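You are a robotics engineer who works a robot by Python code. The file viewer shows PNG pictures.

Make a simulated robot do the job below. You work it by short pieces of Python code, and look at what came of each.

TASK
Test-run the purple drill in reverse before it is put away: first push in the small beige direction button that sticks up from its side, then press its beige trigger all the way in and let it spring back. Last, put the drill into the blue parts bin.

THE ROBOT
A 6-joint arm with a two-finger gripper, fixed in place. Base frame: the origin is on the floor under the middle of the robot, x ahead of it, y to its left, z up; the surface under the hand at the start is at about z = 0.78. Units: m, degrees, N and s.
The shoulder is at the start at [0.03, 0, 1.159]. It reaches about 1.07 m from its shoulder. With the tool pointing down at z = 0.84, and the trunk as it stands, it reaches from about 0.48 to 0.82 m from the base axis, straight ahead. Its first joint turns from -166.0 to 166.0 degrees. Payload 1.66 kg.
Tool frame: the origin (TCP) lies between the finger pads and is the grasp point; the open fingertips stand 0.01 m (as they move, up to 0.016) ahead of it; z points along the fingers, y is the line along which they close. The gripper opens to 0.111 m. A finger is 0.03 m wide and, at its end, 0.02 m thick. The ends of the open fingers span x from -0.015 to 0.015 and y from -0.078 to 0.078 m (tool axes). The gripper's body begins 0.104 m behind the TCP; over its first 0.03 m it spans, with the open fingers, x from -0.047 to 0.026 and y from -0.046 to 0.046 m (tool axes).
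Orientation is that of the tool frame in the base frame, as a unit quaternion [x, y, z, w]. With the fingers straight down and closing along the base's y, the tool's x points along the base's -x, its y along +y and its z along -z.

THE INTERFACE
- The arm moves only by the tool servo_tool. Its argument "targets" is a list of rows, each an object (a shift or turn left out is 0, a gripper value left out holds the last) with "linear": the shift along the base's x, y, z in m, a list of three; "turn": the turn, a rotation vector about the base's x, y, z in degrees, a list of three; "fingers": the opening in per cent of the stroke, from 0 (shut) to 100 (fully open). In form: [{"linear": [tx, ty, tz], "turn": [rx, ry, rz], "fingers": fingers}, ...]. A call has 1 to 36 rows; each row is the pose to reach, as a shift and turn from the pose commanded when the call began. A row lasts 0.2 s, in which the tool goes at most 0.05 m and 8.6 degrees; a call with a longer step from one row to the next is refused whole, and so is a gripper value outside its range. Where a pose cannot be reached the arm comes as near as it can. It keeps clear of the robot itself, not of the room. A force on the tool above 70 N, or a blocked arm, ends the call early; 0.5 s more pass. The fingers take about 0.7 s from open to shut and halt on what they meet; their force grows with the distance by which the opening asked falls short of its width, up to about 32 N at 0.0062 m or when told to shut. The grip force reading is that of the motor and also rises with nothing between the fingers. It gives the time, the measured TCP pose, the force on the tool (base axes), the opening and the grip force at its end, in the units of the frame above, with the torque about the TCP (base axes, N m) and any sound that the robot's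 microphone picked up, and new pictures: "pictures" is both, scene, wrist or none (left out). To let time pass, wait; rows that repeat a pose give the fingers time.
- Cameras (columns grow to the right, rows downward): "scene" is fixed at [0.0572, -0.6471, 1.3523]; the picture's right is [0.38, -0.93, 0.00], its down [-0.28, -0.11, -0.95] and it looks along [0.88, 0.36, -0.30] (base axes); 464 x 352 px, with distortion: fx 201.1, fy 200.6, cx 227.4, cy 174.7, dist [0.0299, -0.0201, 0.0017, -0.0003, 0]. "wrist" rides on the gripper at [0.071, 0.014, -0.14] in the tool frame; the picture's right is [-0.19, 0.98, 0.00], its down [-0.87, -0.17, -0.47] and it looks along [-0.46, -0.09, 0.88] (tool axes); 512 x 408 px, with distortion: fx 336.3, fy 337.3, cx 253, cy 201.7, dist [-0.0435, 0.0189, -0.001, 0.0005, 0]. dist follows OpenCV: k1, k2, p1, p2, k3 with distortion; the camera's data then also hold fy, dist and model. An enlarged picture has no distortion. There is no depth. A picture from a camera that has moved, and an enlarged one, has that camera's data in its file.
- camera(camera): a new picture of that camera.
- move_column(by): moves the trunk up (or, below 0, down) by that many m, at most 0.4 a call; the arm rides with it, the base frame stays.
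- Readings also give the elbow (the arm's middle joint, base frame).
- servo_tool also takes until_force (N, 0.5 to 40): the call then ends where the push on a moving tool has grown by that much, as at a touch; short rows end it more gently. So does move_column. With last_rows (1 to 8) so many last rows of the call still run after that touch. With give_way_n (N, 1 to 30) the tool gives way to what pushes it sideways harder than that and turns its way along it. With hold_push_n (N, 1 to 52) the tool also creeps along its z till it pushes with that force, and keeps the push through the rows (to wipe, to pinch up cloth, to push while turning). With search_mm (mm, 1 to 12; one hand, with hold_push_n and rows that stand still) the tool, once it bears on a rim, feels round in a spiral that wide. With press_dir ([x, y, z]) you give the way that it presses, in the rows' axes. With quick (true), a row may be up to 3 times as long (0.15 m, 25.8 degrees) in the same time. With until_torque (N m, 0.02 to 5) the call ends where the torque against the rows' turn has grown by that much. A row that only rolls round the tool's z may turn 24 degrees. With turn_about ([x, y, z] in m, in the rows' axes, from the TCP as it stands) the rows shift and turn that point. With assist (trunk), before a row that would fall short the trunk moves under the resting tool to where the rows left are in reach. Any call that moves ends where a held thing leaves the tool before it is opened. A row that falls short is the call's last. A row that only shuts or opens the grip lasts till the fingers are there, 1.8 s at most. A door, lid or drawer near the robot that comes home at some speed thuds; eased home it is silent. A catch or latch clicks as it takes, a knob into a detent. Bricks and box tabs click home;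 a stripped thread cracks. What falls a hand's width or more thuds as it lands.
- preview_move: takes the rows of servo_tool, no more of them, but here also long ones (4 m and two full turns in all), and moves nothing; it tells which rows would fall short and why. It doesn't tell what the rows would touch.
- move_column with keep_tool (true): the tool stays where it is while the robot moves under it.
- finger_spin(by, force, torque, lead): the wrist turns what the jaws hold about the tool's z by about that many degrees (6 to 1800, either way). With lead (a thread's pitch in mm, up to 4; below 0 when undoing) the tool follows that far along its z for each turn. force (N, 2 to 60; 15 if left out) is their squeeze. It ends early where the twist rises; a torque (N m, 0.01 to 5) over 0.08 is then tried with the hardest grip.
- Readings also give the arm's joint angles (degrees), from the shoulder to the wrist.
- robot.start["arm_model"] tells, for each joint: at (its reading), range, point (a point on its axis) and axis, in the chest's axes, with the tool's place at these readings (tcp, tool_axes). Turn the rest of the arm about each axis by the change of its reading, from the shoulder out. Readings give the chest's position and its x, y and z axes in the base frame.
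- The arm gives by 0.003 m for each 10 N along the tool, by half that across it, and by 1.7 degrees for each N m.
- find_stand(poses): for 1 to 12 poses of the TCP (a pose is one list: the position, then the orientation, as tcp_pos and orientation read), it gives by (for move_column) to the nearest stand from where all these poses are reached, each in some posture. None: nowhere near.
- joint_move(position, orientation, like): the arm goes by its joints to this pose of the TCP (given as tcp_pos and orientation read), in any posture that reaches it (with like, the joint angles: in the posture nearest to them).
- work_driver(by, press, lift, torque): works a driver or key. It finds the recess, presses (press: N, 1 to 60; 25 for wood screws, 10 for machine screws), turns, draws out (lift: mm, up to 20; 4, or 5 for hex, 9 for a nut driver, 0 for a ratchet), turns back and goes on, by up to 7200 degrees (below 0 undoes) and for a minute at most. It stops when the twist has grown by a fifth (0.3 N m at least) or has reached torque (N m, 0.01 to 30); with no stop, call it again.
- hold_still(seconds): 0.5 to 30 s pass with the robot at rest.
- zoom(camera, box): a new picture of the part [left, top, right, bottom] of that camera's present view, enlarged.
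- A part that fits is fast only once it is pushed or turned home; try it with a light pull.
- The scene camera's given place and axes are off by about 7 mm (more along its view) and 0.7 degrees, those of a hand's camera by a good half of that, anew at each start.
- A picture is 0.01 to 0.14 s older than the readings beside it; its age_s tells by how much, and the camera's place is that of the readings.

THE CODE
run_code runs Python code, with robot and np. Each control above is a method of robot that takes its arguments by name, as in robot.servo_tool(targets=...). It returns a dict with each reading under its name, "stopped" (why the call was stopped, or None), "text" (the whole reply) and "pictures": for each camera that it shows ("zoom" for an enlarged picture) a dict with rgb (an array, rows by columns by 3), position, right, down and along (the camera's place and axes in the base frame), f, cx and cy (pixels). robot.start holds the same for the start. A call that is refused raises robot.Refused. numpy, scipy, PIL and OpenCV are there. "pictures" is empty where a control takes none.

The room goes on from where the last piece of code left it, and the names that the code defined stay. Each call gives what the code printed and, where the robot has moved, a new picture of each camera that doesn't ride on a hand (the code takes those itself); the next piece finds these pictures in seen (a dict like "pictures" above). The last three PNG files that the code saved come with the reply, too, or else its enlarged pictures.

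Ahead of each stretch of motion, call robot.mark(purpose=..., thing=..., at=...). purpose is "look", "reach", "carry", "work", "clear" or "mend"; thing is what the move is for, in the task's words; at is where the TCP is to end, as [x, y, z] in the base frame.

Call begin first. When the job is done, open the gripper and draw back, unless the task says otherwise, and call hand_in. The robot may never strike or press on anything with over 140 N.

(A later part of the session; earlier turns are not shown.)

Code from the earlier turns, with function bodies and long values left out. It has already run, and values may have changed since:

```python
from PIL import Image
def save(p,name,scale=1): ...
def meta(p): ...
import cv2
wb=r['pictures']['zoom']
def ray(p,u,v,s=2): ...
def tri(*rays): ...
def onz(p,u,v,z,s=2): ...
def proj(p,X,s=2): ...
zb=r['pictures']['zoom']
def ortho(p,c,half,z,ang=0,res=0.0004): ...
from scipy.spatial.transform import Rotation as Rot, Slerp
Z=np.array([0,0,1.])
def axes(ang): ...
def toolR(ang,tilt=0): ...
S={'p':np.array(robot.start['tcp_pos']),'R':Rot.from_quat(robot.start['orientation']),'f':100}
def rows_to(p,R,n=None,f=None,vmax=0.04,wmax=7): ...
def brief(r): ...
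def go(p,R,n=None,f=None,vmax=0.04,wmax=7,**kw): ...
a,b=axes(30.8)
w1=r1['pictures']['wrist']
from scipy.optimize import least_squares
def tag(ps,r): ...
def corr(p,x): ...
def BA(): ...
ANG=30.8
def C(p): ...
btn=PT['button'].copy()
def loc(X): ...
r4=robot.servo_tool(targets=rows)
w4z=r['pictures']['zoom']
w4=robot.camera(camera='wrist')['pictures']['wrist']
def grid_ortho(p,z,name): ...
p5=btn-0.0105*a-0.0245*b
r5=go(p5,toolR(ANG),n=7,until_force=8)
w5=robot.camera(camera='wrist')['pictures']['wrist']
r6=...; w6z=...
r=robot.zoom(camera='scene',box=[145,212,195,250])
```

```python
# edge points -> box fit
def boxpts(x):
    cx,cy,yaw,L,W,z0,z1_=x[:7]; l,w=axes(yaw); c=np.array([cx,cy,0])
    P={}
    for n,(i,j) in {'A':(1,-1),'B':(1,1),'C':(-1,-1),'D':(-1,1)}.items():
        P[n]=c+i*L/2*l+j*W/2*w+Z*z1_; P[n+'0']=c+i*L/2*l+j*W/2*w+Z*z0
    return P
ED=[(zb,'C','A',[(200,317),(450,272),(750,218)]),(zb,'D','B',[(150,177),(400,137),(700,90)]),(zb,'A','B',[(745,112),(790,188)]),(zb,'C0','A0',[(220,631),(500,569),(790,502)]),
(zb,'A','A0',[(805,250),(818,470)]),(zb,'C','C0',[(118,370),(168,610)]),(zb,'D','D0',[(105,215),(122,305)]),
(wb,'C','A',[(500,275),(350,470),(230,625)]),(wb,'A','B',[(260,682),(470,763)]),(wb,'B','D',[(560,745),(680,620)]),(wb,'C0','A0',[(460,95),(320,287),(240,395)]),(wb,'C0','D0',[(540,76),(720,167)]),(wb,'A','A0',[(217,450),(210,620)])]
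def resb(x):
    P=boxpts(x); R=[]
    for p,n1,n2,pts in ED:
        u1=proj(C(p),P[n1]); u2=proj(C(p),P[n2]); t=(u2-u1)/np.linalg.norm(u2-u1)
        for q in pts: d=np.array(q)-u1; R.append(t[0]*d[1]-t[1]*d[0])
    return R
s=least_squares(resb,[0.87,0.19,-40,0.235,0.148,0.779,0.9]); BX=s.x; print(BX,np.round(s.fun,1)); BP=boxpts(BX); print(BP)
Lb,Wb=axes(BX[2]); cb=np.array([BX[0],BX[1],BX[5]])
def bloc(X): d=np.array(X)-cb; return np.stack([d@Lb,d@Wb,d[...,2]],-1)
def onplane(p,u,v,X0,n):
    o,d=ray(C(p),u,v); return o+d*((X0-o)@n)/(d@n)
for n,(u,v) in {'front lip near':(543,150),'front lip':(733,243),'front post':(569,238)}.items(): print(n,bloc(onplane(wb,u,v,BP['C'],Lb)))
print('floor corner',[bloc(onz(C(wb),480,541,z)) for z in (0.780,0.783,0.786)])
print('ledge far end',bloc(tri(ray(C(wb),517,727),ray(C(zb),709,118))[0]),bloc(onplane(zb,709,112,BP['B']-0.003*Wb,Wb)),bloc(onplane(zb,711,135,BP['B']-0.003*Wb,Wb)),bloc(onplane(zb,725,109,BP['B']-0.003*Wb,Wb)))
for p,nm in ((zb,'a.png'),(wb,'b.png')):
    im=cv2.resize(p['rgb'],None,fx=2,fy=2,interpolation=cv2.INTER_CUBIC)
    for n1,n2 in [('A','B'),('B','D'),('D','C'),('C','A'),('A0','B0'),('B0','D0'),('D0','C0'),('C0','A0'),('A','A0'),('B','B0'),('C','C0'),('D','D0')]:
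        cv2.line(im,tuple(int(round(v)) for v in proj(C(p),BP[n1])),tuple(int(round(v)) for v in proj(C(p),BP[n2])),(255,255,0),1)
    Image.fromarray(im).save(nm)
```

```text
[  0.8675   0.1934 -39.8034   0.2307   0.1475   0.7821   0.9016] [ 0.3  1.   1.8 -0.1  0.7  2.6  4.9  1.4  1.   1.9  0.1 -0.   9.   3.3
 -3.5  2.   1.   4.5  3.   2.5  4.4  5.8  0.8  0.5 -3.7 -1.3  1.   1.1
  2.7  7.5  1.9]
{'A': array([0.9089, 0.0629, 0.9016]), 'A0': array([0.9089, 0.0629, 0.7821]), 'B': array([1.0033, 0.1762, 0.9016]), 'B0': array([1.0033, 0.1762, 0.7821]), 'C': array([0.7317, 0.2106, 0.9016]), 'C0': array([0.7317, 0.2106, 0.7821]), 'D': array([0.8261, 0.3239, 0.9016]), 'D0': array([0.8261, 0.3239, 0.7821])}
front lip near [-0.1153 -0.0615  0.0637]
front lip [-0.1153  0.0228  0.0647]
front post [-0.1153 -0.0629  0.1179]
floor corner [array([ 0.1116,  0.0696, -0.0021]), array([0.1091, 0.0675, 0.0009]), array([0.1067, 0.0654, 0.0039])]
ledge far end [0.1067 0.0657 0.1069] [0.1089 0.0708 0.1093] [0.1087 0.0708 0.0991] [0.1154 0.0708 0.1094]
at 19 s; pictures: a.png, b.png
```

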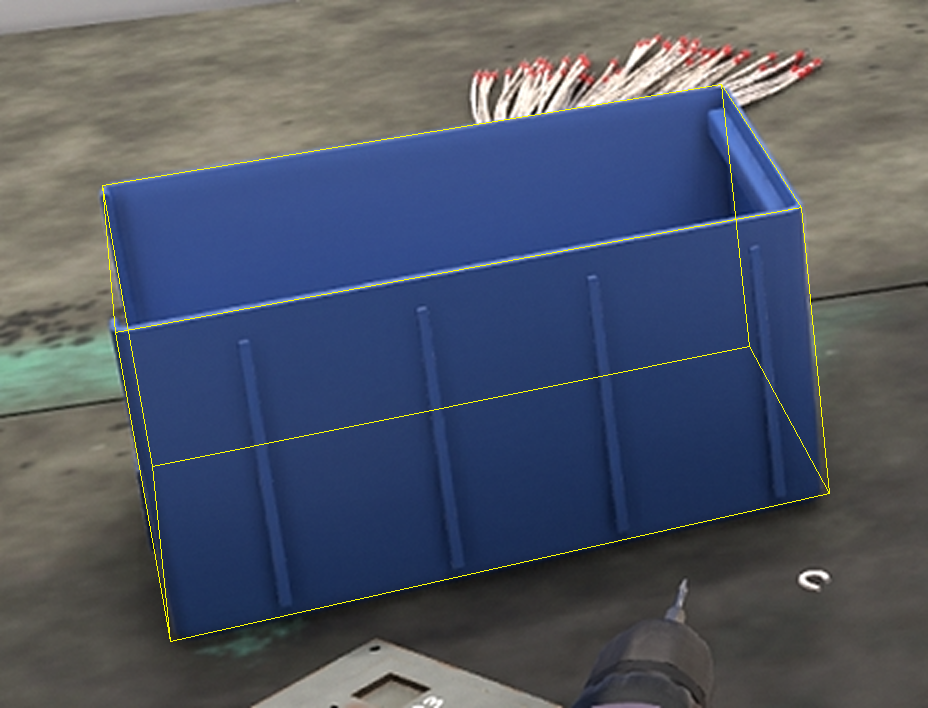

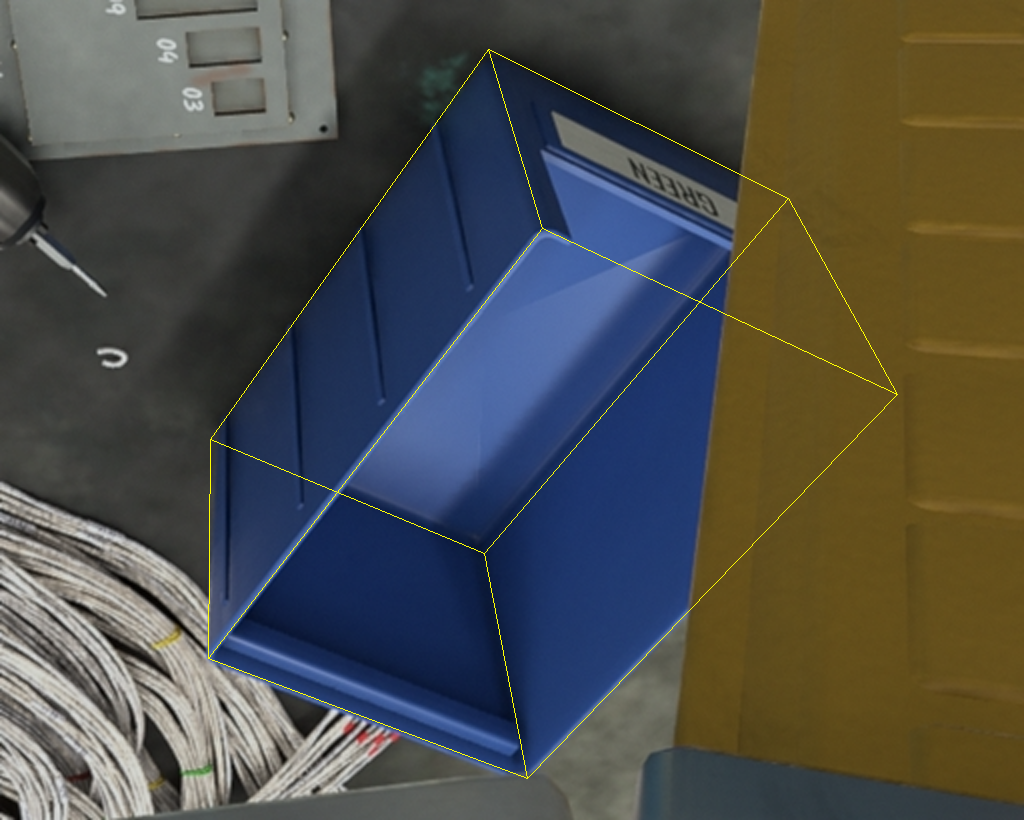

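```python
from scipy.optimize import minimize
import time
# drill frame: a along barrel, b up the handle, c = upward normal; origin under the button on the mid-plane
def ring(n=16): t=np.linspace(0,2*np.pi,n,endpoint=False); return np.cos(t),np.sin(t)
def se(v,e): return np.sign(v)*np.abs(v)**e
pts=[]
cs,sn=ring()
for aa,rb,rc,e in [(-.074,.012,.011,1),(-.071,.021,.020,.85),(-.062,.027,.0255,.8),(-.048,.029,.027,.8),(-.025,.029,.027,.8),(0,.029,.027,.8),(.025,.028,.027,.8),(.045,.025,.025,.9),(.058,.024,.024,1),(.07,.023,.023,1),(.085,.021,.021,1),(.1,.02,.02,1),(.116,.015,.015,1),(.122,.007,.007,1)]:
    pts+=list(np.c_[np.full(16,aa),.028+rb*se(cs,e),rc*se(sn,e)])
for aa in (.13,.137,.144,.151,.158,.164): pts.append([aa,.028,0])
for bb,a0,a1,rc in [(-.005,-.044,.02,.019),(-.02,-.043,.005,.018),(-.035,-.0455,.001,.018),(-.046,-.047,0,.018),(-.058,-.0496,-.002,.018),(-.069,-.052,-.004,.018),(-.08,-.054,-.005,.018),(-.09,-.057,-.005,.019),(-.1,-.059,-.004,.02),(-.11,-.063,-.002,.023),(-.12,-.065,-.003,.025),(-.129,-.063,-.005,.023)]:
    x=(a1-a0)/2*se(cs,.8)
    pts+=list(np.c_[(a0+a1)/2+x,bb+0*x,rc*se(sn,.8)])
pts+=[[-.004,.063,0],[.03,-.009,0],[.029,-.034,.006],[.029,-.034,-.006]]
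DP=np.array(pts); COM=np.array([0.0,-0.003,0])
ZT=0.779; cb=np.array([BX[0],BX[1],ZT]); RB=Rot.from_euler('z',BX[2],degrees=True)
hl,hw,H=BX[3]/2,BX[4]/2,0.1226
WALLS=[((-hl,hw-.004,0),(hl,hw,H)),((-hl,-hw,0),(hl,-hw+.004,H)),((hl-.004,-hw,0),(hl,hw,H)),((-hl,-hw,0),(-hl+.004,hw,.067)),((-hl,-hw,0),(-hl+.004,-.062,H)),((-hl,.062,0),(-hl+.004,hw,H)),((.106,-hw,.1),(hl,hw,.113)),((-hl,-hw,-.05),(hl,hw,.004))]
WN=['far','near','back','lip','postC','postD','ledge','floor']
WC=np.array([(np.array(l)+h)/2 for l,h in WALLS]); WH=np.array([(np.array(h)-l)/2 for l,h in WALLS])
def sdf(X):
    q=np.abs(X[:,None,:]-WC)-WH
    return np.linalg.norm(np.maximum(q,0),axis=2)+np.minimum(q.max(2),0)
def Rd(x): return Rot.from_euler('ZYX',[x[3],-x[4],-x[5]])   # yaw, pitch (tip up), roll (barrel down)
def inside(X):
    # signed clearance, treating everything outside the walls below their tops as solid
    def two(u,v): return np.where((u>0)&(v>0),np.hypot(u,v),np.maximum(u,v))
    x,y,z=X.T; tp=.0025+.003*np.clip(1-z/H,0,1)
    post=np.maximum(two(x+hl-tp,z-H),.062-np.abs(y))
    return np.c_[two(hw-tp-y,z-H),two(y+hw-tp,z-H),two(hl-tp-x,z-H),two(x+hl-tp,z-.067),post,two(.106-x,np.abs(z-.1065)-.0065),z-.004]
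IN=['far','near','back','lip','post','ledge','floor']
def world(x,P=DP): return Rd(x).apply(P)+x[:3]
rng=np.random.default_rng(0); sols=[]; t0=time.time()
while time.time()-t0<40:
    x0=np.r_[rng.uniform(-.04,.04),rng.uniform(-.02,.02),.08,rng.choice([0,np.pi])+rng.uniform(-.6,.6),rng.uniform(-.8,.8),rng.uniform(-1.2,1.5)]
    sc=np.array([.1,.1,.1,1,1,1])
    s=minimize(lambda y:world(y*sc,COM)[2]*10,x0/sc,constraints={'type':'ineq','fun':lambda y:inside(world(y*sc)).min(1)*10},method='SLSQP',options={'maxiter':60})
    x=s.x*sc
    if inside(world(x)).min()>-5e-4: sols.append(x)
sols.sort(key=lambda x:world(x,COM)[2]); last=None
for x in sols:
    W_=world(x); key=np.round(np.degrees(x[3:])/5)
    if last is not None and any(np.all(key==k) for k in last): continue
    last=(last or [])+[key]
    print(world(x,COM),np.degrees(x[3:]).round(0),'top',W_[:,2].max().round(3),'xmin',W_[:,0].min().round(3),[n for n,v in zip(IN,inside(W_).min(0)) if v<.001])
print(len(sols))
```

```text
xmin -0.189 ['far', 'lip', 'post']
[-0.0128  0.0128  0.1371] [ -18. -200.  -12.] top 0.186 xmin -0.152 ['far', 'near']
[-0.1537 -0.0051  0.1376] [200.  20.  13.] top 0.186 xmin -0.291 ['far', 'post']
[-0.053   0.0608  0.1376] [ -2.  -0. -26.] top 0.18 xmin -0.126 ['far', 'lip']
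[ 0.0937 -0.0637  0.1378] [  12. -147.  -12.] top 0.205 xmin -0.044 ['near', 'back', 'ledge']
[-0.0155  0.0115  0.1383] [132.   3.   4.] top 0.17 xmin -0.148 ['far', 'near']
[ 0.0218 -0.0053  0.1384] [-54.  -2.  -7.] top 0.171 xmin -0.117 ['far', 'near', 'back']
[-0.036   0.0018  0.139 ] [-59. -62. -41.] top 0.221 xmin -0.172 ['near', 'floor']
[-0.1817 -0.018   0.1396] [ 168.   86. -102.] top 0.305 xmin -0.307 ['lip']
[-0.2496 -0.0152  0.1396] [173.  95.  57.] top 0.305 xmin -0.311 ['lip', 'post']
[-0.0035 -0.0189  0.1411] [174. -18.  -1.] top 0.185 xmin -0.162 ['far', 'near']
[-0.0141 -0.0241  0.1411] [167. -62. -29.] top 0.221 xmin -0.109 ['far', 'near', 'lip', 'floor']
[-0.1673 -0.0144  0.1413] [ 228. -173.    4.] top 0.177 xmin -0.303 ['far', 'near', 'post']
[0.0361 0.0063 0.1413] [166.  -1. 177.] top 0.173 xmin -0.116 ['far', 'near', 'back']
[-0.1832 -0.0198  0.1413] [ 60. 177.   0.] top 0.17 xmin -0.292 ['near', 'post']
[-0.0658  0.0287  0.1414] [-28. -29.  -5.] top 0.196 xmin -0.181 ['far', 'post']
[ 0.0066 -0.0245  0.1414] [172. -63. -39.] top 0.223 xmin -0.088 ['far', 'near', 'back', 'ledge', 'floor']
[-0.0045 -0.0329  0.1415] [157. -27. -20.] top 0.203 xmin -0.155 ['far', 'near', 'back', 'ledge']
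[ 0.0087 -0.0249  0.1416] [161. -62. -28.] top 0.221 xmin -0.086 ['near', 'back', 'floor']
[-0.0073 -0.0484  0.1422] [168.  -2. -14.] top 0.179 xmin -0.174 ['far', 'near']
[0.0599 0.0013 0.1422] [237.  36. -97.] top 0.263 xmin -0.005 ['far', 'near', 'back', 'floor']
[-0.216  -0.0115  0.1424] [196.  16.   8.] top 0.184 xmin -0.36 ['far', 'post']
[-0.3031  0.0031  0.1425] [216. 187.  -1.] top 0.175 xmin -0.428 ['far', 'post']
[-0.1334  0.069   0.1432] [-22.  -7. -20.] top 0.188 xmin -0.241 ['far', 'post']
[-0.0554  0.0906  0.1432] [ -8.  -6. -19.] top 0.187 xmin -0.139 ['far']
[-0.1803  0.0827  0.1432] [ -7.  -5. -18.] top 0.186 xmin -0.261 ['far', 'post']
[-0.0266 -0.0769  0.1432] [ 205. -175.   18.] top 0.186 xmin -0.138 ['near']
[ 0.0035 -0.0526  0.1433] [ -58. -173.   -0.] top 0.176 xmin -0.1 ['far', 'near']
[-0.0064  0.0654  0.1435] [-18. -16. -50.] top 0.21 xmin -0.114 ['far', 'back', 'lip']
[-0.0385  0.0383  0.1435] [-22.  -9. -10.] top 0.184 xmin -0.145 ['far', 'near']
[-0.1741 -0.0129  0.1445] [187.  -0.   2.] top 0.173 xmin -0.333 ['far', 'post']
[-0.0702  0.0634  0.1445] [ 217. -180.  170.] top 0.177 xmin -0.158 ['far', 'near', 'post']
[-0.1319 -0.006   0.1445] [-51.  -3.   0.] top 0.174 xmin -0.27 ['near', 'post']
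[-0.2894  0.0615  0.1445] [ -1.  -0. -10.] top 0.177 xmin -0.363 ['far', 'post']
[-0.0557 -0.0201  0.1447] [191.   2.   2.] top 0.173 xmin -0.21 ['far', 'near', 'post']
[ 0.0233 -0.027   0.145 ] [168.  -6.  -0.] top 0.177 xmin -0.143 ['far', 'near']
[0.0176 0.1099 0.1451] [  2. 180.   8.] top 0.177 xmin -0.148 ['far']
[ 0.1488 -0.0201  0.1451] [270.  -0. 352.] top 0.177 xmin 0.021 ['back']
[-0.0029 -0.0562  0.1452] [ 105.   -8. -179.] top 0.18 xmin -0.123 ['far', 'near']
[-0.045   0.0297  0.1459] [-23.  -9.  -2.] top 0.182 xmin -0.152 ['far', 'near', 'back', 'post']
[-0.0902  0.0515  0.1459] [-31. -67. -54.] top 0.229 xmin -0.23 ['far', 'post', 'floor']
[-0.0016 -0.0085  0.1461] [103.  -2.   0.] top 0.175 xmin -0.074 ['far', 'near', 'back']
[-0.2048 -0.1289  0.1462] [168. 180.   6.] top 0.176 xmin -0.286 ['near', 'post']
[-0.1336  0.0566  0.1462] [-12.   0.  -6.] top 0.176 xmin -0.222 ['far', 'post']
[-0.1664  0.0191  0.1463] [-5. -9. -2.] top 0.182 xmin -0.24 ['near', 'post']
[-0.2059  0.0228  0.1464] [31. 11.  4.] top 0.183 xmin -0.293 ['far', 'near', 'post']
[-0.0768 -0.1478  0.1466] [ -6. 360. 185.] top 0.176 xmin -0.155 ['near', 'post']
[-0.027   0.1476  0.1466] [  -4. -180.    5.] top 0.176 xmin -0.188 ['far']
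[-0.3307 -0.0188  0.1469] [192.   5.   2.] top 0.175 xmin -0.484 ['far', 'post']
[-0.3521 -0.1529  0.1474] [212.  -0.  -4.] top 0.176 xmin -0.475 ['near', 'post']
[-0.0465  0.0696  0.1476] [ 256.   -9. -177.] top 0.184 xmin -0.119 ['far', 'near', 'post']
[ 0.0038 -0.0378  0.1477] [153. -67. -34.] top 0.228 xmin -0.08 ['near', 'back', 'floor']
[ 0.0116 -0.0375  0.1477] [167.  -2.  -2.] top 0.177 xmin -0.155 ['far', 'near']
[-0.0325  0.0358  0.1477] [-15.  -2.  -2.] top 0.177 xmin -0.126 ['far', 'near']
[-0.0241 -0.0381  0.1477] [ 193. -178.    2.] top 0.177 xmin -0.114 ['far', 'near']
[-0.0159  0.0322  0.1478] [ 161.    0. -180.] top 0.175 xmin -0.161 ['far', 'near']
[-0.0317  0.0273  0.1478] [ 1.  0. -0.] top 0.175 xmin -0.107 ['far', 'near']
[-0.0169  0.0283  0.1478] [ 7.  0. -0.] top 0.175 xmin -0.096 ['far', 'near']
[0.008  0.0358 0.1478] [ -0. 180.   0.] top 0.175 xmin -0.156 ['far', 'near']
[ 0.0144 -0.0375  0.1478] [ 182. -180.    0.] top 0.175 xmin -0.059 ['far', 'near']
[-0.2487 -0.0245  0.1478] [180.   0.  -0.] top 0.175 xmin -0.413 ['far', 'post']
[-0.0401  0.0356  0.1479] [-5. -0. -0.] top 0.175 xmin -0.116 ['far', 'near']
[-0.0534 -0.0383  0.1479] [  -0.   -0. -180.] top 0.175 xmin -0.128 ['far', 'near', 'post']
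[ 0.1287 -0.0964  0.1489] [  -8. -360.  181.] top 0.177 xmin 0.049 ['near', 'back']
[-0.1008 -0.0404  0.1492] [ -6. 180. 179.] top 0.177 xmin -0.267 ['far', 'near', 'post']
[ 0.4972 -1.2914  0.1492] [-947. -360. 1981.] top 0.177 xmin 0.407 ['near', 'back']
[-0.0406 -0.2067  0.1492] [390. 180.   1.] top 0.177 xmin -0.198 ['near']
[-485.1371   -0.1406    0.1492] [ -70. -180.    1.] top 0.177 xmin -485.254 ['near', 'post']
[0.0534 0.0977 0.1492] [ 268. -360.   -1.] top 0.177 xmin -0.073 ['far']
[-0.0234 -0.1174  0.1492] [415.  -0. 359.] top 0.177 xmin -0.107 ['near']
[-0.0426 -0.2035  0.1492] [  15.   -0. -361.] top 0.177 xmin -0.125 ['near']
[ 0.1226 -0.0611  0.1492] [ -55. -180.    1.] top 0.177 xmin 0.022 ['near', 'back']
[-0.4045  0.9871  0.1492] [ 894. -720.   -1.] top 0.177 xmin -0.571 ['far', 'post']
[-1.9104  0.2603  0.1492] [-159.  180.    1.] top 0.177 xmin -2.014 ['far', 'post']
[0.1499 0.1959 0.1492] [ 400.   -0. -179.] top 0.177 xmin 0.021 ['far', 'back']
[-0.3286 -0.3338  0.1492] [  85. -360. -179.] top 0.177 xmin -0.46 ['near', 'post']
[ 0.3427 -0.3002  0.1492] [ 83. 180. 539.] top 0.177 xmin 0.218 ['near', 'back']
[-0.1652 -0.101   0.1492] [ 158. -180.  179.] top 0.177 xmin -0.271 ['near', 'post']
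[-0.6583  0.1894  0.1492] [ 218. -180. -181.] top 0.177 xmin -0.746 ['far', 'post']
[-1.1959 -2.0639  0.1492] [-586. -360. 1799.] top 0.177 xmin -1.332 ['near', 'post']
[-1.2664  0.2198  0.1492] [ 1257.  -540. -2159.] top 0.177 xmin -1.343 ['far', 'post']
[-0.7401 -0.1872  0.1492] [   2. -360.  359.] top 0.177 xmin -0.816 ['near', 'post']
[  1.9358 -56.7705   0.1492] [ 41541. -32040. -41041.] top 0.177 xmin 1.789 ['near', 'back']
[-31.9614 -23.3642   0.1492] [-5356. -1800. 24301.] top 0.177 xmin -32.094 ['near', 'post']
[-340.1917  -18.1866    0.1492] [  113477. -1203660.   606059.] top 0.177 xmin -340.313 ['near', 'post']
[ 0.0375 -0.736   0.1492] [ 190. -360.   -1.] top 0.177 xmin -0.119 ['near']
[-0.2876  1.9746  0.1492] [ 2019. -4140. -3781.] top 0.177 xmin -0.376 ['far', 'post']
[ 0.0145 -0.1253  0.1492] [ 197. -180. -181.] top 0.177 xmin -0.069 ['near']
[0.0166 0.0806 0.1539] [241. -68. -11.] top 0.229 xmin -0.091 ['far', 'floor']
[-0.3857  0.3174  0.1548] [-416.  174. -719.] top 0.186 xmin -0.488 []
[ 2.7295 -0.7353  0.16  ] [4928.  167.    2.] top 0.203 xmin 2.589 ['near', 'back']
[-0.0137  0.0194  0.1606] [ 14. -24. -96.] top 0.238 xmin -0.122 ['back', 'lip']
[-0.0409 -0.0309  0.1777] [-96. 185. -82.] top 0.309 xmin -0.084 ['far', 'near']
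[0.0151 0.022  0.1933] [147. -36. -99.] top 0.276 xmin -0.109 ['far', 'near', 'back']
[ 1.1624 -1.5235  0.1966] [-270.  810. 1279.] top 0.361 xmin 1.036 ['near', 'back']
[   0.0215    0.0173 4983.1366] [-2.4771e+07  5.0320e+07  6.8814e+08] top 4983.219 xmin -0.053 []
1549
at 19 s; pictures: none, as the robot has not moved
```

```python
shown=[]
for x in sols:
    if world(x,COM)[2]>0.075 or abs(world(x,COM)[0])>.11: continue
    if any((Rd(x)*Rd(y).inv()).magnitude()<np.radians(12) for y in shown): continue
    shown.append(x); W_=world(x); e=Rd(x).as_euler('ZYX',degrees=True)*[1,-1,-1]
    if abs(e[2])<100: print(world(x,COM),e.round(0),'top',W_[:,2].max().round(3),'xmin',W_[:,0].min().round(3),[n for n,v in zip(IN,inside(W_).min(0)) if v<.001])
```

```text
[-0.0448 -0.0029  0.0571] [-27.  -1.  48.] top 0.167 xmin -0.14 ['far', 'near', 'back', 'post', 'floor']
[0.0383 0.0059 0.0589] [150.  -7.  47.] top 0.171 xmin -0.11 ['far', 'near', 'back', 'lip', 'post', 'ledge', 'floor']
[0.0429 0.0007 0.0599] [150.  -2.  58.] top 0.18 xmin -0.106 ['far', 'near', 'ledge', 'floor']
[-0.0296 -0.0138  0.0619] [25. -4. 62.] top 0.186 xmin -0.111 ['far', 'near', 'back', 'lip', 'floor']
[0.0296 0.0138 0.0619] [-155.   -4.   62.] top 0.186 xmin -0.11 ['far', 'near', 'back', 'lip', 'post', 'floor']
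[ 0.0357 -0.014   0.0644] [174.  10.  47.] top 0.166 xmin -0.131 ['far', 'near', 'lip', 'ledge', 'floor']
[ 0.0369 -0.0143  0.0647] [-172.    9.   49.] top 0.169 xmin -0.124 ['far', 'near', 'back', 'lip', 'floor']
[0.0165 0.0015 0.0651] [156.  11.  46.] top 0.165 xmin -0.143 ['far', 'back', 'lip', 'floor']
[0.0434 0.0065 0.0655] [-98.  44.  -5.] top 0.181 xmin -0.081 ['far', 'near', 'floor']
[-0.0246 -0.0066  0.0655] [82. 44. -5.] top 0.181 xmin -0.091 ['far', 'near', 'floor']
[-0.0268  0.0082  0.0655] [114.  44.  -5.] top 0.181 xmin -0.103 ['far', 'near', 'floor']
[ 0.038  -0.0076  0.0655] [-74.  44.  -5.] top 0.181 xmin -0.096 ['near', 'floor']
[0.0362 0.0039 0.0672] [-162.    9.   58.] top 0.181 xmin -0.117 ['far', 'back', 'lip', 'post', 'floor']
[0.0433 0.0001 0.0683] [169.   9.  61.] top 0.184 xmin -0.123 ['back', 'lip', 'ledge', 'floor']
[ 0.0404 -0.0024  0.0685] [155.   9.  63.] top 0.186 xmin -0.116 ['back', 'lip', 'ledge', 'floor']
[-0.0218  0.011   0.0687] [102.  50.  -7.] top 0.196 xmin -0.084 ['far', 'back', 'floor']
[0.0363 0.0208 0.0692] [-173.   10.   63.] top 0.186 xmin -0.127 ['far', 'lip', 'floor']
[0.0428 0.0137 0.071 ] [165.  10.  82.] top 0.194 xmin -0.119 ['back', 'lip', 'floor']
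[0.0328 0.0139 0.0713] [-163.   10.   82.] top 0.194 xmin -0.125 ['lip', 'floor']
[0.0392 0.0289 0.0713] [-178.   10.   82.] top 0.194 xmin -0.127 ['lip', 'floor']
[ 0.0012 -0.0054  0.0713] [-44.  32.  25.] top 0.148 xmin -0.137 ['far', 'near', 'lip', 'ledge', 'floor']
[-0.0145  0.0007  0.0722] [150.  22.  42.] top 0.158 xmin -0.164 ['near', 'lip', 'post', 'ledge', 'floor']
[-0.0129 -0.0083  0.0724] [166.  20.  45.] top 0.164 xmin -0.175 ['far', 'near', 'lip', 'floor']
[-0.0168  0.0125  0.0725] [64. 58. -8.] top 0.215 xmin -0.087 ['far', 'near', 'floor']
[-0.0387  0.0168  0.0725] [78. 58. -8.] top 0.215 xmin -0.105 ['far', 'floor']
[ 0.0099 -0.0126  0.0725] [-116.   58.   -8.] top 0.215 xmin -0.11 ['far', 'near', 'lip', 'floor']
[-0.0363 -0.0008  0.0728] [-32.  22.  43.] top 0.159 xmin -0.162 ['far', 'back', 'post', 'ledge', 'floor']
[-0.0111 -0.0185  0.0733] [-178.   20.   48.] top 0.168 xmin -0.172 ['far', 'near', 'lip', 'post', 'floor']
[-0.0446 -0.0168  0.0739] [-28. -17.  48.] top 0.191 xmin -0.119 ['near', 'lip', 'floor']
at 19 s; pictures: none, as the robot has not moved
```

```python
def gripT(theta,bg=-0.052):
    # tool pose in the drill frame
    R=toolR(-10,theta); p=np.array([-0.0255+(bg+0.056)*0.175,bg,0])+R.apply([0,0,0.005]); return p,R
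def box(lo,hi,n=5):
    g=np.stack(np.meshgrid(*[np.linspace(l,h,n) for l,h in zip(lo,hi)]),-1).reshape(-1,3); return g
def hand(op=0.047):
    P=[box((-.047,-.046,-.16),(.03,.046,-.104),7),box((.05,-.012,-.175),(.1,.04,-.13))]
    for s_ in(1,-1):
        for z in np.linspace(-.104,.014,13):
            t=(z+.104)/.118; yo=.046*(1-t)+(op/2+.022)*t+.008*np.sin(np.pi*t)
            P.append([[x,s_*y,z] for x in(-.015,0,.015) for y in(yo,yo-.02)])
    return np.vstack(P)
def toolpose(x,G):
    return cb+RB.apply(world(x,G[0])), RB*Rd(x)*G[1]
def settle(yaw,xr,roll0=47):
    # lowest pose with given yaw and the rear end's L position
    sc=np.array([.1,.1,.1,1,1,1]); x0=np.r_[xr-.075,-.012,.07,np.radians([yaw,11,roll0])]
    s=minimize(lambda y:world(y*sc,COM)[2]*10,x0/sc,constraints=[{'type':'ineq','fun':lambda y:inside(world(y*sc)).min(1)*10},{'type':'eq','fun':lambda y:[y[3]-np.radians(yaw),10*(world(y*sc,np.array([-.074,.028,0]))[0]-xr)]}],method='SLSQP')
    return s.x*sc
for yaw in (165,172,180,188):
  for xr in (.098,.088):
    x=settle(yaw,xr); W_=world(x)
    print(yaw,xr,world(x,COM),np.degrees(x[3:]).round(1),W_[:,2].max().round(3),W_[:,0].min().round(3),[n for n,v in zip(IN,inside(W_).min(0)) if v<.001])
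    for th in (0,10):
        G=gripT(th); p,R=toolpose(x,G); wr=p-R.apply([0,0,.25])
        print('    th',th,p,'wrist r',np.hypot(*wr[:2]).round(3),wr[2].round(3),'clear',sdf(bloc(p+R.apply(hand(.075)))).min().round(3), robot.find_stand(poses=[list(p)+list(R.as_quat()),list(p+[0,0,.14])+list(R.as_quat())])['text'][:80])
```

```text
165 0.098 [0.0362 0.0052 0.0668] [165.    9.6  54.8] 0.177 -0.129 ['back', 'lip', 'ledge', 'floor']
    th 0 [0.9428 0.1678 0.8783] wrist r 0.79 1.02 clear -0.004 by: 0.0
    th 10 [0.9422 0.1677 0.8776] wrist r 0.82 1.051 clear -0.003 by: None
165 0.088 [ 0.027  -0.0073  0.0654] [165.   10.2  48.2] 0.168 -0.138 ['near', 'back', 'lip', 'ledge', 'floor']
    th 0 [0.9308 0.1668 0.8727] wrist r 0.796 1.037 clear -0.002 by: 0.0
    th 10 [0.9301 0.1666 0.8721] wrist r 0.829 1.064 clear -0.004 by: None
172 0.098 [ 0.0326 -0.0122  0.0646] [172.    9.9  46.6] 0.166 -0.134 ['far', 'near', 'back', 'lip', 'ledge', 'floor']
    th 0 [0.9325 0.166  0.871 ] wrist r 0.818 1.04 clear -0.003 by: None
    th 10 [0.9318 0.1658 0.8705] wrist r 0.85 1.066 clear -0.002 by: None
172 0.088 [ 0.0228 -0.0122  0.0649] [172.   10.2  46.6] 0.166 -0.144 ['far', 'near', 'lip', 'floor']
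    th 0 [0.9251 0.1722 0.8711] wrist r 0.811 1.04 clear -0.002 by: None
    th 10 [0.9244 0.1719 0.8706] wrist r 0.843 1.066 clear -0.004 by: None
180 0.098 [ 0.0291 -0.01    0.0653] [180.    9.9  48.8] 0.169 -0.136 ['far', 'lip', 'floor']
    th 0 [0.9297 0.1754 0.8731] wrist r 0.831 1.035 clear -0.002 by: None
    th 10 [0.9291 0.1751 0.8726] wrist r 0.86 1.063 clear -0.002 by: None
180 0.088 [ 0.0196 -0.01    0.066 ] [180.   10.6  48.8] 0.169 -0.146 ['far', 'lip', 'floor']
    th 0 [0.9226 0.1813 0.8734] wrist r 0.826 1.035 clear -0.002 by: None
    th 10 [0.9221 0.181  0.8729] wrist r 0.855 1.062 clear -0.004 by: None
188 0.098 [ 0.0273 -0.0101  0.0663] [188.    9.9  52. ] 0.174 -0.134 ['far', 'lip', 'floor']
    th 0 [0.9259 0.181  0.876 ] wrist r 0.845 1.028 clear -0.001 by: None
    th 10 [0.9254 0.1807 0.8755] wrist r 0.871 1.057 clear -0.001 by: None
188 0.088 [ 0.0175 -0.0101  0.0666] [188.   10.3  52. ] 0.174 -0.144 ['far', 'lip', 'floor']
    th 0 [0.9186 0.1872 0.8762] wrist r 0.838 1.028 clear -0.005 by: None
    th 10 [0.9181 0.1868 0.8756] wrist r 0.864 1.057 clear -0.004 by: None
at 22 s; pictures: scene
```

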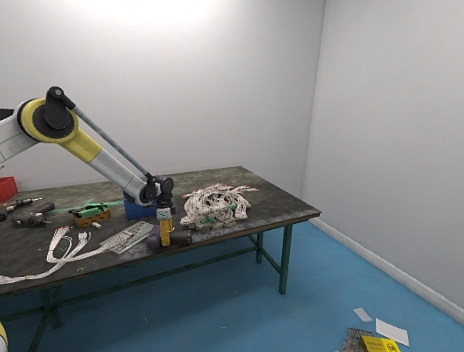

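```python
x=settle(165,.088); p,R=toolpose(x,gripT(0)); wr=p-R.apply([0,0,.25]); u=np.r_[wr[:2],0]/np.hypot(*wr[:2])
for dr in (0,.005,.01,.015,.02,.03):
    print(round(np.hypot(*wr[:2])+dr,3),[robot.find_stand(poses=[list(p+dr*u+[0,0,h])+list(R.as_quat())])['text'][:30] for h in (0,.14)])
def best(th,yaw0,pit0,rol0,x00,md=.003,mh=.005,op=.062):
    G=gripT(th); HP=G[0]+G[1].apply(hand(op)); WP=G[0]+G[1].apply([0,0,-.25])
    sc=np.array([.1,.1,.1,1,1,1]); x0=np.r_[x00,0,.08,np.radians([yaw0,pit0,rol0])]
    mar=np.array([md,md,md,0,md,md,0])
    def con(y):
        x=y*sc; w=cb+RB.apply(world(x,WP))
        return 10*np.r_[(inside(world(x))-mar).min(1),inside(world(x,HP)).min(1)-mh,.795-np.hypot(*w[:2])]
    s=minimize(lambda y:world(y*sc,COM)[2]*10,x0/sc,constraints={'type':'ineq','fun':con},method='SLSQP',bounds=[(-1,1),(-.7,.7),(0,2),(None,None),(-1.4,1.4),(-1.5,1.5)],options={'maxiter':50})
    return s.x*sc,con(s.x).min()>-.003
def relax(x):
    sc=np.array([.1,.1,.1,1,1,1])
    for i in range(12):
        y0=x/sc
        s=minimize(lambda y:world(y*sc,COM)[2]*10,y0,constraints={'type':'ineq','fun':lambda y:inside(world(y*sc)).min(1)*10},method='SLSQP',bounds=[(v-.03,v+.03) for v in y0]); x=s.x*sc
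    return x
t0=time.time(); out=[]
while time.time()-t0<30:
    th=rng.choice([-20,0,20,38]); x,ok=best(th,rng.uniform(0,360),rng.uniform(-30,45),rng.uniform(-30,70),rng.uniform(-.04,.04))
    if ok and world(x,COM)[2]<.088 and abs(world(x,COM)[0])<.07: out.append((world(x,COM)[2],th,x))
out.sort(key=lambda t:t[0]); shown=[]
for z,th,x in out:
    if any(th==t and (Rd(x)*Rd(y).inv()).magnitude()<np.radians(12) for t,y in shown): continue
    shown.append((th,x)); y=relax(x)
    print(th,world(x,COM),np.degrees(x[3:]).round(0),'xmin',world(x)[:,0].min().round(3),'->',world(y,COM),np.degrees(y[3:]).round(0),world(y)[:,0].min().round(3))
    if len(shown)>24: break
```

```text
0.796 ['by: -0.1', 'by: 0.0']
0.801 ['by: -0.1', 'by: 0.0']
0.806 ['by: -0.1', 'by: 0.0']
0.811 ['by: None', 'by: None']
0.816 ['by: None', 'by: None']
0.826 ['by: None', 'by: None']
38 [ 0.0315 -0.0096  0.069 ] [151.  -8.  86.] xmin -0.107 -> [ 0.036  -0.0028  0.0633] [151.  -5.  65.] -0.11
20 [-0.0013  0.0017  0.0741] [154.  16.  59.] xmin -0.157 -> [-0.0002  0.0022  0.0694] [154.  16.  45.] -0.157
20 [ 0.0302 -0.0017  0.0753] [152. -14.  69.] xmin -0.11 -> [0.0398 0.002  0.059 ] [150.  -1.  54.] -0.111
38 [-0.0009  0.011   0.077 ] [162.  17.  82.] xmin -0.16 -> [-0.0009  0.011   0.077 ] [162.  17.  82.] -0.16
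0 [ 0.0001 -0.0017  0.0781] [163.  12.  44.] xmin -0.164 -> [ 0.0007 -0.0034  0.0696] [162.  16.  45.] -0.162
38 [ 0.0142 -0.0276  0.0811] [172.   7.  81.] xmin -0.151 -> [ 0.0161 -0.0203  0.0693] [173.  11.  60.] -0.151
0 [ 0.0141 -0.0112  0.0814] [174.   4.  47.] xmin -0.152 -> [ 0.0157 -0.0111  0.0657] [175.  11.  48.] -0.151
20 [ 0.0112 -0.0234  0.0821] [175.  10.  69.] xmin -0.156 -> [ 0.0123 -0.0162  0.0683] [177.  13.  48.] -0.154
20 [ 0.0113 -0.0063  0.0834] [153.   5.  70.] xmin -0.142 -> [ 0.0124 -0.0008  0.066 ] [154.  11.  49.] -0.145
38 [-0.0393  0.0097  0.0841] [-349.   23.   52.] xmin -0.123 -> [-0.0395  0.0102  0.0781] [-349.   24.   55.] -0.126
0 [0.0214 0.0052 0.0841] [200. -21.  45.] xmin -0.107 -> [0.0275 0.0126 0.0631] [205.  -8.  58.] -0.11
20 [ 0.0228 -0.0014  0.0871] [199. -20.  71.] xmin -0.11 -> [0.0296 0.0138 0.0619] [205.  -4.  62.] -0.11
at 25 s; pictures: scene
```

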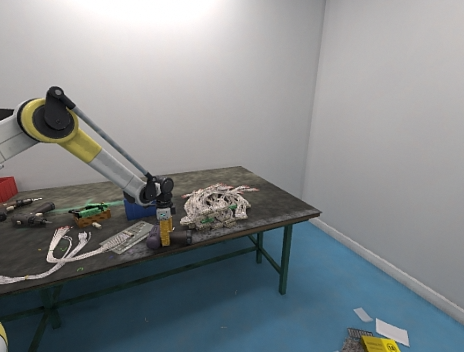

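```python
def gripT2(th,phi,bg=-0.052):
    R=toolR(-10,0); h=R.apply([1,0,0]); R=Rot.from_rotvec(h*np.radians(phi))*toolR(-10,th)
    p=np.array([-0.0255+(bg+0.056)*0.175,bg,0])+R.apply([0,0,0.003]); return p,R
def best2(G,x0,md=.003,mh=.004,op=.060,rmax=.80):
    HP=G[0]+G[1].apply(hand(op)); WP=G[0]+G[1].apply([0,0,-.25])
    sc=np.array([.1,.1,.1,1,1,1]); mar=np.array([md,md,md,md,md,md,0])
    def con(y):
        x=y*sc; w=cb+RB.apply(world(x,WP))
        return 10*np.r_[(inside(world(x))-mar).min(1),inside(world(x,HP)).min(1)-mh,rmax-np.hypot(*w[:2])]
    x=x0.copy()
    for i in range(8):
        s=minimize(lambda y:world(y*sc,COM)[2]*10,x/sc,constraints={'type':'ineq','fun':con},method='SLSQP',bounds=[(v-.08,v+.08) for v in x/sc]); x=s.x*sc
    w=cb+RB.apply(world(x,WP))
    return x,con(s.x).min(),np.hypot(*w[:2]),[n for n,v in zip(IN,(inside(world(x))-mar).min(0)) if v<.0005],[n for n,v in zip(IN,inside(world(x,HP)).min(0)-mh) if v<.0005]
for yaw in (152,202):
 for th in (0,10,20):
  for phi in (0,10,20):
    G=gripT2(th,phi); x,c,wr_,c1,c2=best2(G,np.r_[.025,0,.09,np.radians([yaw,-22,50+th*.7])])
    print(yaw,th,phi,G[1].apply([0,0,-1]).round(2),world(x,COM),np.degrees(x[3:]).round(0),round(c,3),wr_.round(3),c1,c2)
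```

```text
152 0 0 [0. 0. 1.] [0.0349 0.0066 0.0895] [152. -16.  51.] -0.0 0.753 ['near', 'lip', 'post'] ['far', 'near', 'back']
152 0 10 [ 0.17 -0.03  0.98] [0.0376 0.0057 0.0963] [151. -11.  53.] -0.0 0.749 ['far', 'near', 'lip', 'post'] ['far', 'near', 'back']
152 0 20 [ 0.34 -0.06  0.94] [0.0421 0.0039 0.0966] [153.  -7.  54.] -0.0 0.757 ['near', 'back', 'lip', 'post'] ['far', 'near', 'back']
152 10 0 [-0.03 -0.17  0.98] [0.0327 0.0027 0.0801] [154. -18.  58.] -0.0 0.748 ['near', 'lip', 'floor'] ['far', 'near', 'ledge']
152 10 10 [ 0.14 -0.2   0.97] [0.0389 0.0087 0.0855] [153. -12.  60.] -0.0 0.753 ['far', 'back'] ['far', 'near', 'ledge']
152 10 20 [ 0.3  -0.23  0.93] [0.0295 0.0055 0.0918] [150. -19.  61.] -0.0 0.753 ['far'] ['far', 'near']
152 20 0 [-0.06 -0.34  0.94] [ 0.0319 -0.0006  0.0739] [151. -13.  70.] -0.0 0.738 ['far', 'near', 'lip', 'post', 'floor'] ['near', 'ledge']
152 20 10 [ 0.1  -0.37  0.93] [0.0365 0.0008 0.0727] [153. -12.  67.] -0.0 0.749 ['back', 'floor'] ['near', 'ledge']
152 20 20 [ 0.26 -0.39  0.88] [0.0355 0.0007 0.0695] [151. -10.  66.] -0.0 0.763 ['far', 'near', 'lip', 'post', 'floor'] ['near', 'ledge']
202 0 0 [0. 0. 1.] [0.0213 0.007  0.0825] [201. -21.  45.] -0.0 0.798 ['near', 'back', 'lip', 'post', 'floor'] ['far', 'near']
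202 0 10 [ 0.17 -0.03  0.98] [0.0215 0.0097 0.0869] [201. -20.  42.] -0.0 0.773 ['far', 'near', 'back', 'lip', 'post', 'ledge'] ['far', 'near']
202 0 20 [ 0.34 -0.06  0.94] [0.0254 0.0243 0.101 ] [208.  -6.  54.] -0.0 0.799 ['far', 'near', 'back', 'lip', 'post'] ['far', 'near']
202 10 0 [-0.03 -0.17  0.98] [0.0217 0.0038 0.0848] [201. -21.  53.] -0.0 0.8 ['near', 'back', 'lip', 'post', 'floor'] []
202 10 10 [ 0.14 -0.2   0.97] [0.0217 0.013  0.076 ] [204. -17.  53.] -0.0 0.79 ['far', 'near', 'back', 'lip', 'post', 'floor'] ['near']
202 10 20 [ 0.3  -0.23  0.93] [0.0213 0.0068 0.0827] [201. -21.  47.] -0.0 0.749 ['near', 'back', 'lip', 'post', 'floor'] ['far', 'near']
202 20 0 [-0.06 -0.34  0.94] [ 0.0226 -0.0011  0.0874] [202. -20.  67.] -0.0 0.8 ['near', 'back', 'lip', 'post', 'floor'] []
202 20 10 [ 0.1  -0.37  0.93] [0.022  0.0121 0.0765] [204. -17.  56.] -0.0 0.8 ['near', 'back', 'lip', 'post', 'floor'] []
202 20 20 [ 0.26 -0.39  0.88] [0.0242 0.0171 0.0717] [207. -12.  63.] -0.0 0.789 ['near', 'back', 'lip', 'post', 'floor'] ['far', 'near']
at 25 s; pictures: none, as the robot has not moved
```

```python
def best3(G,x0,rollmax,md=.003,mh=.004,op=.060,rmax=.80):
    HP=G[0]+G[1].apply(hand(op)); WP=G[0]+G[1].apply([0,0,-.25])
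    sc=np.array([.1,.1,.1,1,1,1]); mar=np.array([md,md,md,md,md,md,0])
    def con(y):
        x=y*sc; w=cb+RB.apply(world(x,WP))
        return 10*np.r_[(inside(world(x))-mar).min(1),inside(world(x,HP)).min(1)-mh,rmax-np.hypot(*w[:2]),.1*(np.radians(rollmax)-x[5])]
    x=x0.copy()
    for i in range(8):
        s=minimize(lambda y:world(y*sc,COM)[2]*10,x/sc,constraints={'type':'ineq','fun':con},method='SLSQP',bounds=[(v-.08,v+.08) for v in x/sc]); x=s.x*sc
    w=cb+RB.apply(world(x,WP))
    return x,con(s.x).min(),np.hypot(*w[:2]),[n for n,v in zip(IN,(inside(world(x))-mar).min(0)) if v<.0005],[n for n,v in zip(IN,inside(world(x,HP)).min(0)-mh) if v<.0005]
RES={}
for th in (20,25,30,35):
  for phi in (0,10):
   for rm in (60,68):
    G=gripT2(th,phi); x,c,wr_,c1,c2=best3(G,np.r_[.025,0,.09,np.radians([152,-20,rm])],rm); RES[th,phi,rm]=x
    print(th,phi,world(x,COM),np.degrees(x[3:]).round(0),round(c,3),wr_.round(3),c1,c2)
def draw(x,G,name,op=.06):
    im=np.full((900,1200,3),255,np.uint8); D=world(x); Hh=world(x,G[0]+G[1].apply(hand(op))); k=1800
    for (i,j),(ou,ov) in zip([(0,1),(0,2),(1,2)],[(280,180),(280,880),(900,700)]):
        if (i,j)==(0,2): ou,ov=300,890
        for l,h in WALLS[:-1]: cv2.rectangle(im,(int(ou+l[i]*k),int(ov-l[j]*k)),(int(ou+h[i]*k),int(ov-h[j]*k)),(0,0,255),1)
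        for P,col in((D,(130,0,160)),(Hh,(220,150,0))):
            for q in P: cv2.circle(im,(int(ou+q[i]*k),int(ov-q[j]*k)),2,col,-1)
    Image.fromarray(im).save(name)
draw(RES[25,0,68],gripT2(25,0),'a.png')
```

```text
20 0 [0.0339 0.0033 0.0759] [153. -16.  60.] -0.0 0.775 ['near', 'lip', 'post', 'floor'] ['back', 'ledge']
20 0 [0.0319 0.0002 0.0743] [151. -13.  68.] -0.0 0.744 ['far', 'near', 'lip', 'post', 'floor'] ['ledge']
20 10 [0.0365 0.0008 0.0756] [155. -15.  60.] -0.0 0.773 ['near', 'back', 'lip', 'floor'] ['far', 'ledge']
20 10 [0.0365 0.0008 0.0727] [153. -12.  67.] -0.0 0.749 ['back', 'floor'] ['near', 'ledge']
25 0 [0.0315 0.0044 0.0761] [150. -16.  60.] 0.0 0.791 ['far', 'near', 'lip', 'post', 'floor'] ['far', 'back', 'ledge']
25 0 [0.0317 0.0002 0.0745] [150. -13.  68.] 0.0 0.759 ['far', 'near', 'lip', 'post', 'floor'] ['ledge']
25 10 [0.037  0.0014 0.0742] [154. -14.  60.] -0.0 0.791 ['near', 'back', 'lip', 'floor'] ['far', 'back']
25 10 [ 0.0334 -0.0001  0.0721] [151. -12.  68.] 0.0 0.76 ['far', 'near', 'lip', 'post', 'floor'] ['ledge']
30 0 [ 0.0338 -0.0019  0.0851] [159. -20.  60.] -0.0 0.8 ['near', 'back', 'lip', 'floor'] []
30 0 [0.0317 0.0002 0.0746] [150. -13.  68.] -0.0 0.775 ['far', 'near', 'lip', 'post', 'floor'] ['ledge']
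30 10 [ 0.0348 -0.0009  0.0814] [157. -18.  60.] -0.0 0.8 ['near', 'back', 'lip', 'floor'] []
30 10 [ 0.0334 -0.0001  0.0722] [151. -12.  68.] -0.0 0.776 ['far', 'near', 'lip', 'post', 'floor'] ['back', 'ledge']
35 0 [ 0.0281 -0.0075  0.0957] [164. -25.  60.] -0.016 0.8 ['near', 'lip', 'ledge', 'floor'] []
35 0 [0.0318 0.0002 0.0745] [150. -13.  68.] -0.0 0.792 ['far', 'near', 'lip', 'post', 'floor'] ['back', 'ledge']
35 10 [ 0.0306 -0.0059  0.0936] [163. -24.  60.] -0.005 0.8 ['near', 'back', 'lip', 'ledge', 'floor'] []
35 10 [ 0.0334 -0.0001  0.0722] [151. -12.  68.] 0.0 0.793 ['far', 'near', 'lip', 'post', 'floor'] ['back']
at 25 s; pictures: a.png
```

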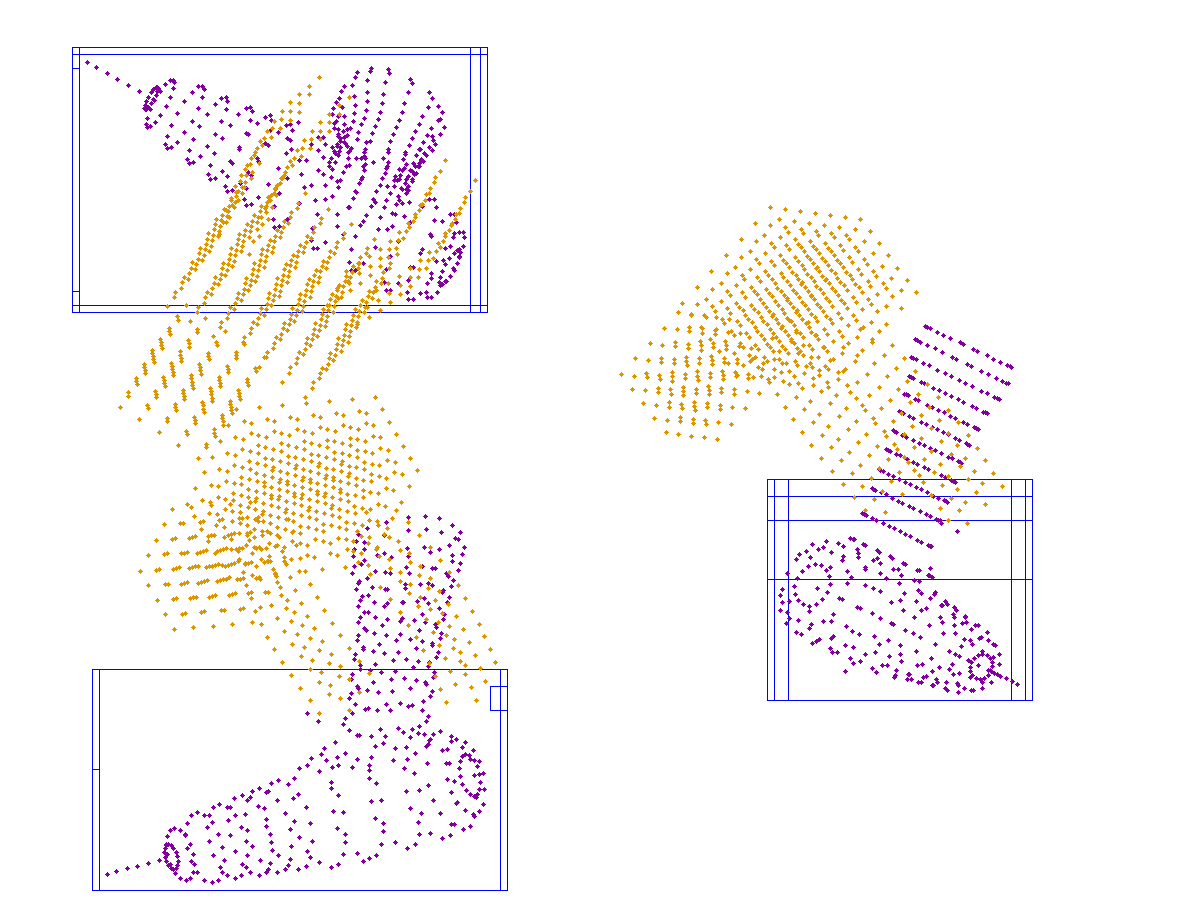

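```python
robot.mark(purpose='clear',thing='beige trigger of the purple drill',at=p5.tolist())
r7=robot.servo_tool(targets=[{'fingers':80}]); S['f']=80; brief(r7)
w7=robot.camera(camera='wrist')['pictures']['wrist']; tag([w7],r7)
TH=22; BG=-0.055
Rg=toolR(ANG-10,TH); pg=btn+(-0.0273)*a+BG*b; pg[2]=0.8035; pg=pg+Rg.apply([0,0,0.001])
d=pg-S['p']; rv=(Rg*S['R'].inv()).as_rotvec(degrees=True)
rows=[{'linear':((d@a)*a*sa+(d@b)*b*sb+d[2]*Z*sa+Z*h).tolist(),'turn':(rv*sr).tolist(),'fingers':f} for sa,sb,sr,h,f in [(0,.12,.1,.001,80),(0,.4,.33,.002,80),(.05,.72,.6,.003,80),(.15,.95,.83,.003,80),(.6,1,.96,.001,74),(1,1,1,0,66)]]
pv=robot.preview_move(targets=rows)['text']; print(pv)
if pv.startswith('every'):
    robot.mark(purpose='reach',thing='handle of the purple drill',at=pg.tolist())
    r8=robot.servo_tool(targets=rows); brief(r8); S.update(p=pg,R=Rg,f=66)
    w8=robot.camera(camera='wrist')['pictures']['wrist']; tag([w8],r8); 
    save(w7,'w7.png',2); save(w8,'w8.png',2)
    r=robot.zoom(camera='scene',box=[145,212,195,250]); save(r['pictures']['zoom'],'b.png',2)
```

```text
{'stopped': None, 't': 25.6, 'tcp_pos': [0.6785, -0.0922, 0.8032], 'orientation': [0.495, 0.869, -0.001, -0.001], 'contact_force': [-0.4, -0.1, 0.6], 'moment': [-0.02, -0.06, -0.02], 'width': 0.0887, 'finger_force': 0.5, 'joint angles': [8.1, 64.3, 0.0, 140.8, 0.0, 90.2, 51.1]} []
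every row is in reach
{'stopped': None, 't': 27.2, 'tcp_pos': [0.6794, -0.1269, 0.8008], 'orientation': [0.557, 0.809, 0.11, -0.155], 'contact_force': [-0.9, -0.1, 0.1], 'moment': [0.01, -0.02, 0.02], 'width': 0.073, 'finger_force': 0.6, 'joint angles': [17.5, 73.4, 0.0, 132.3, 17.7, 103.2, 53.7]} []
at 27 s; pictures: scene, w7.png, w8.png, b.png
```

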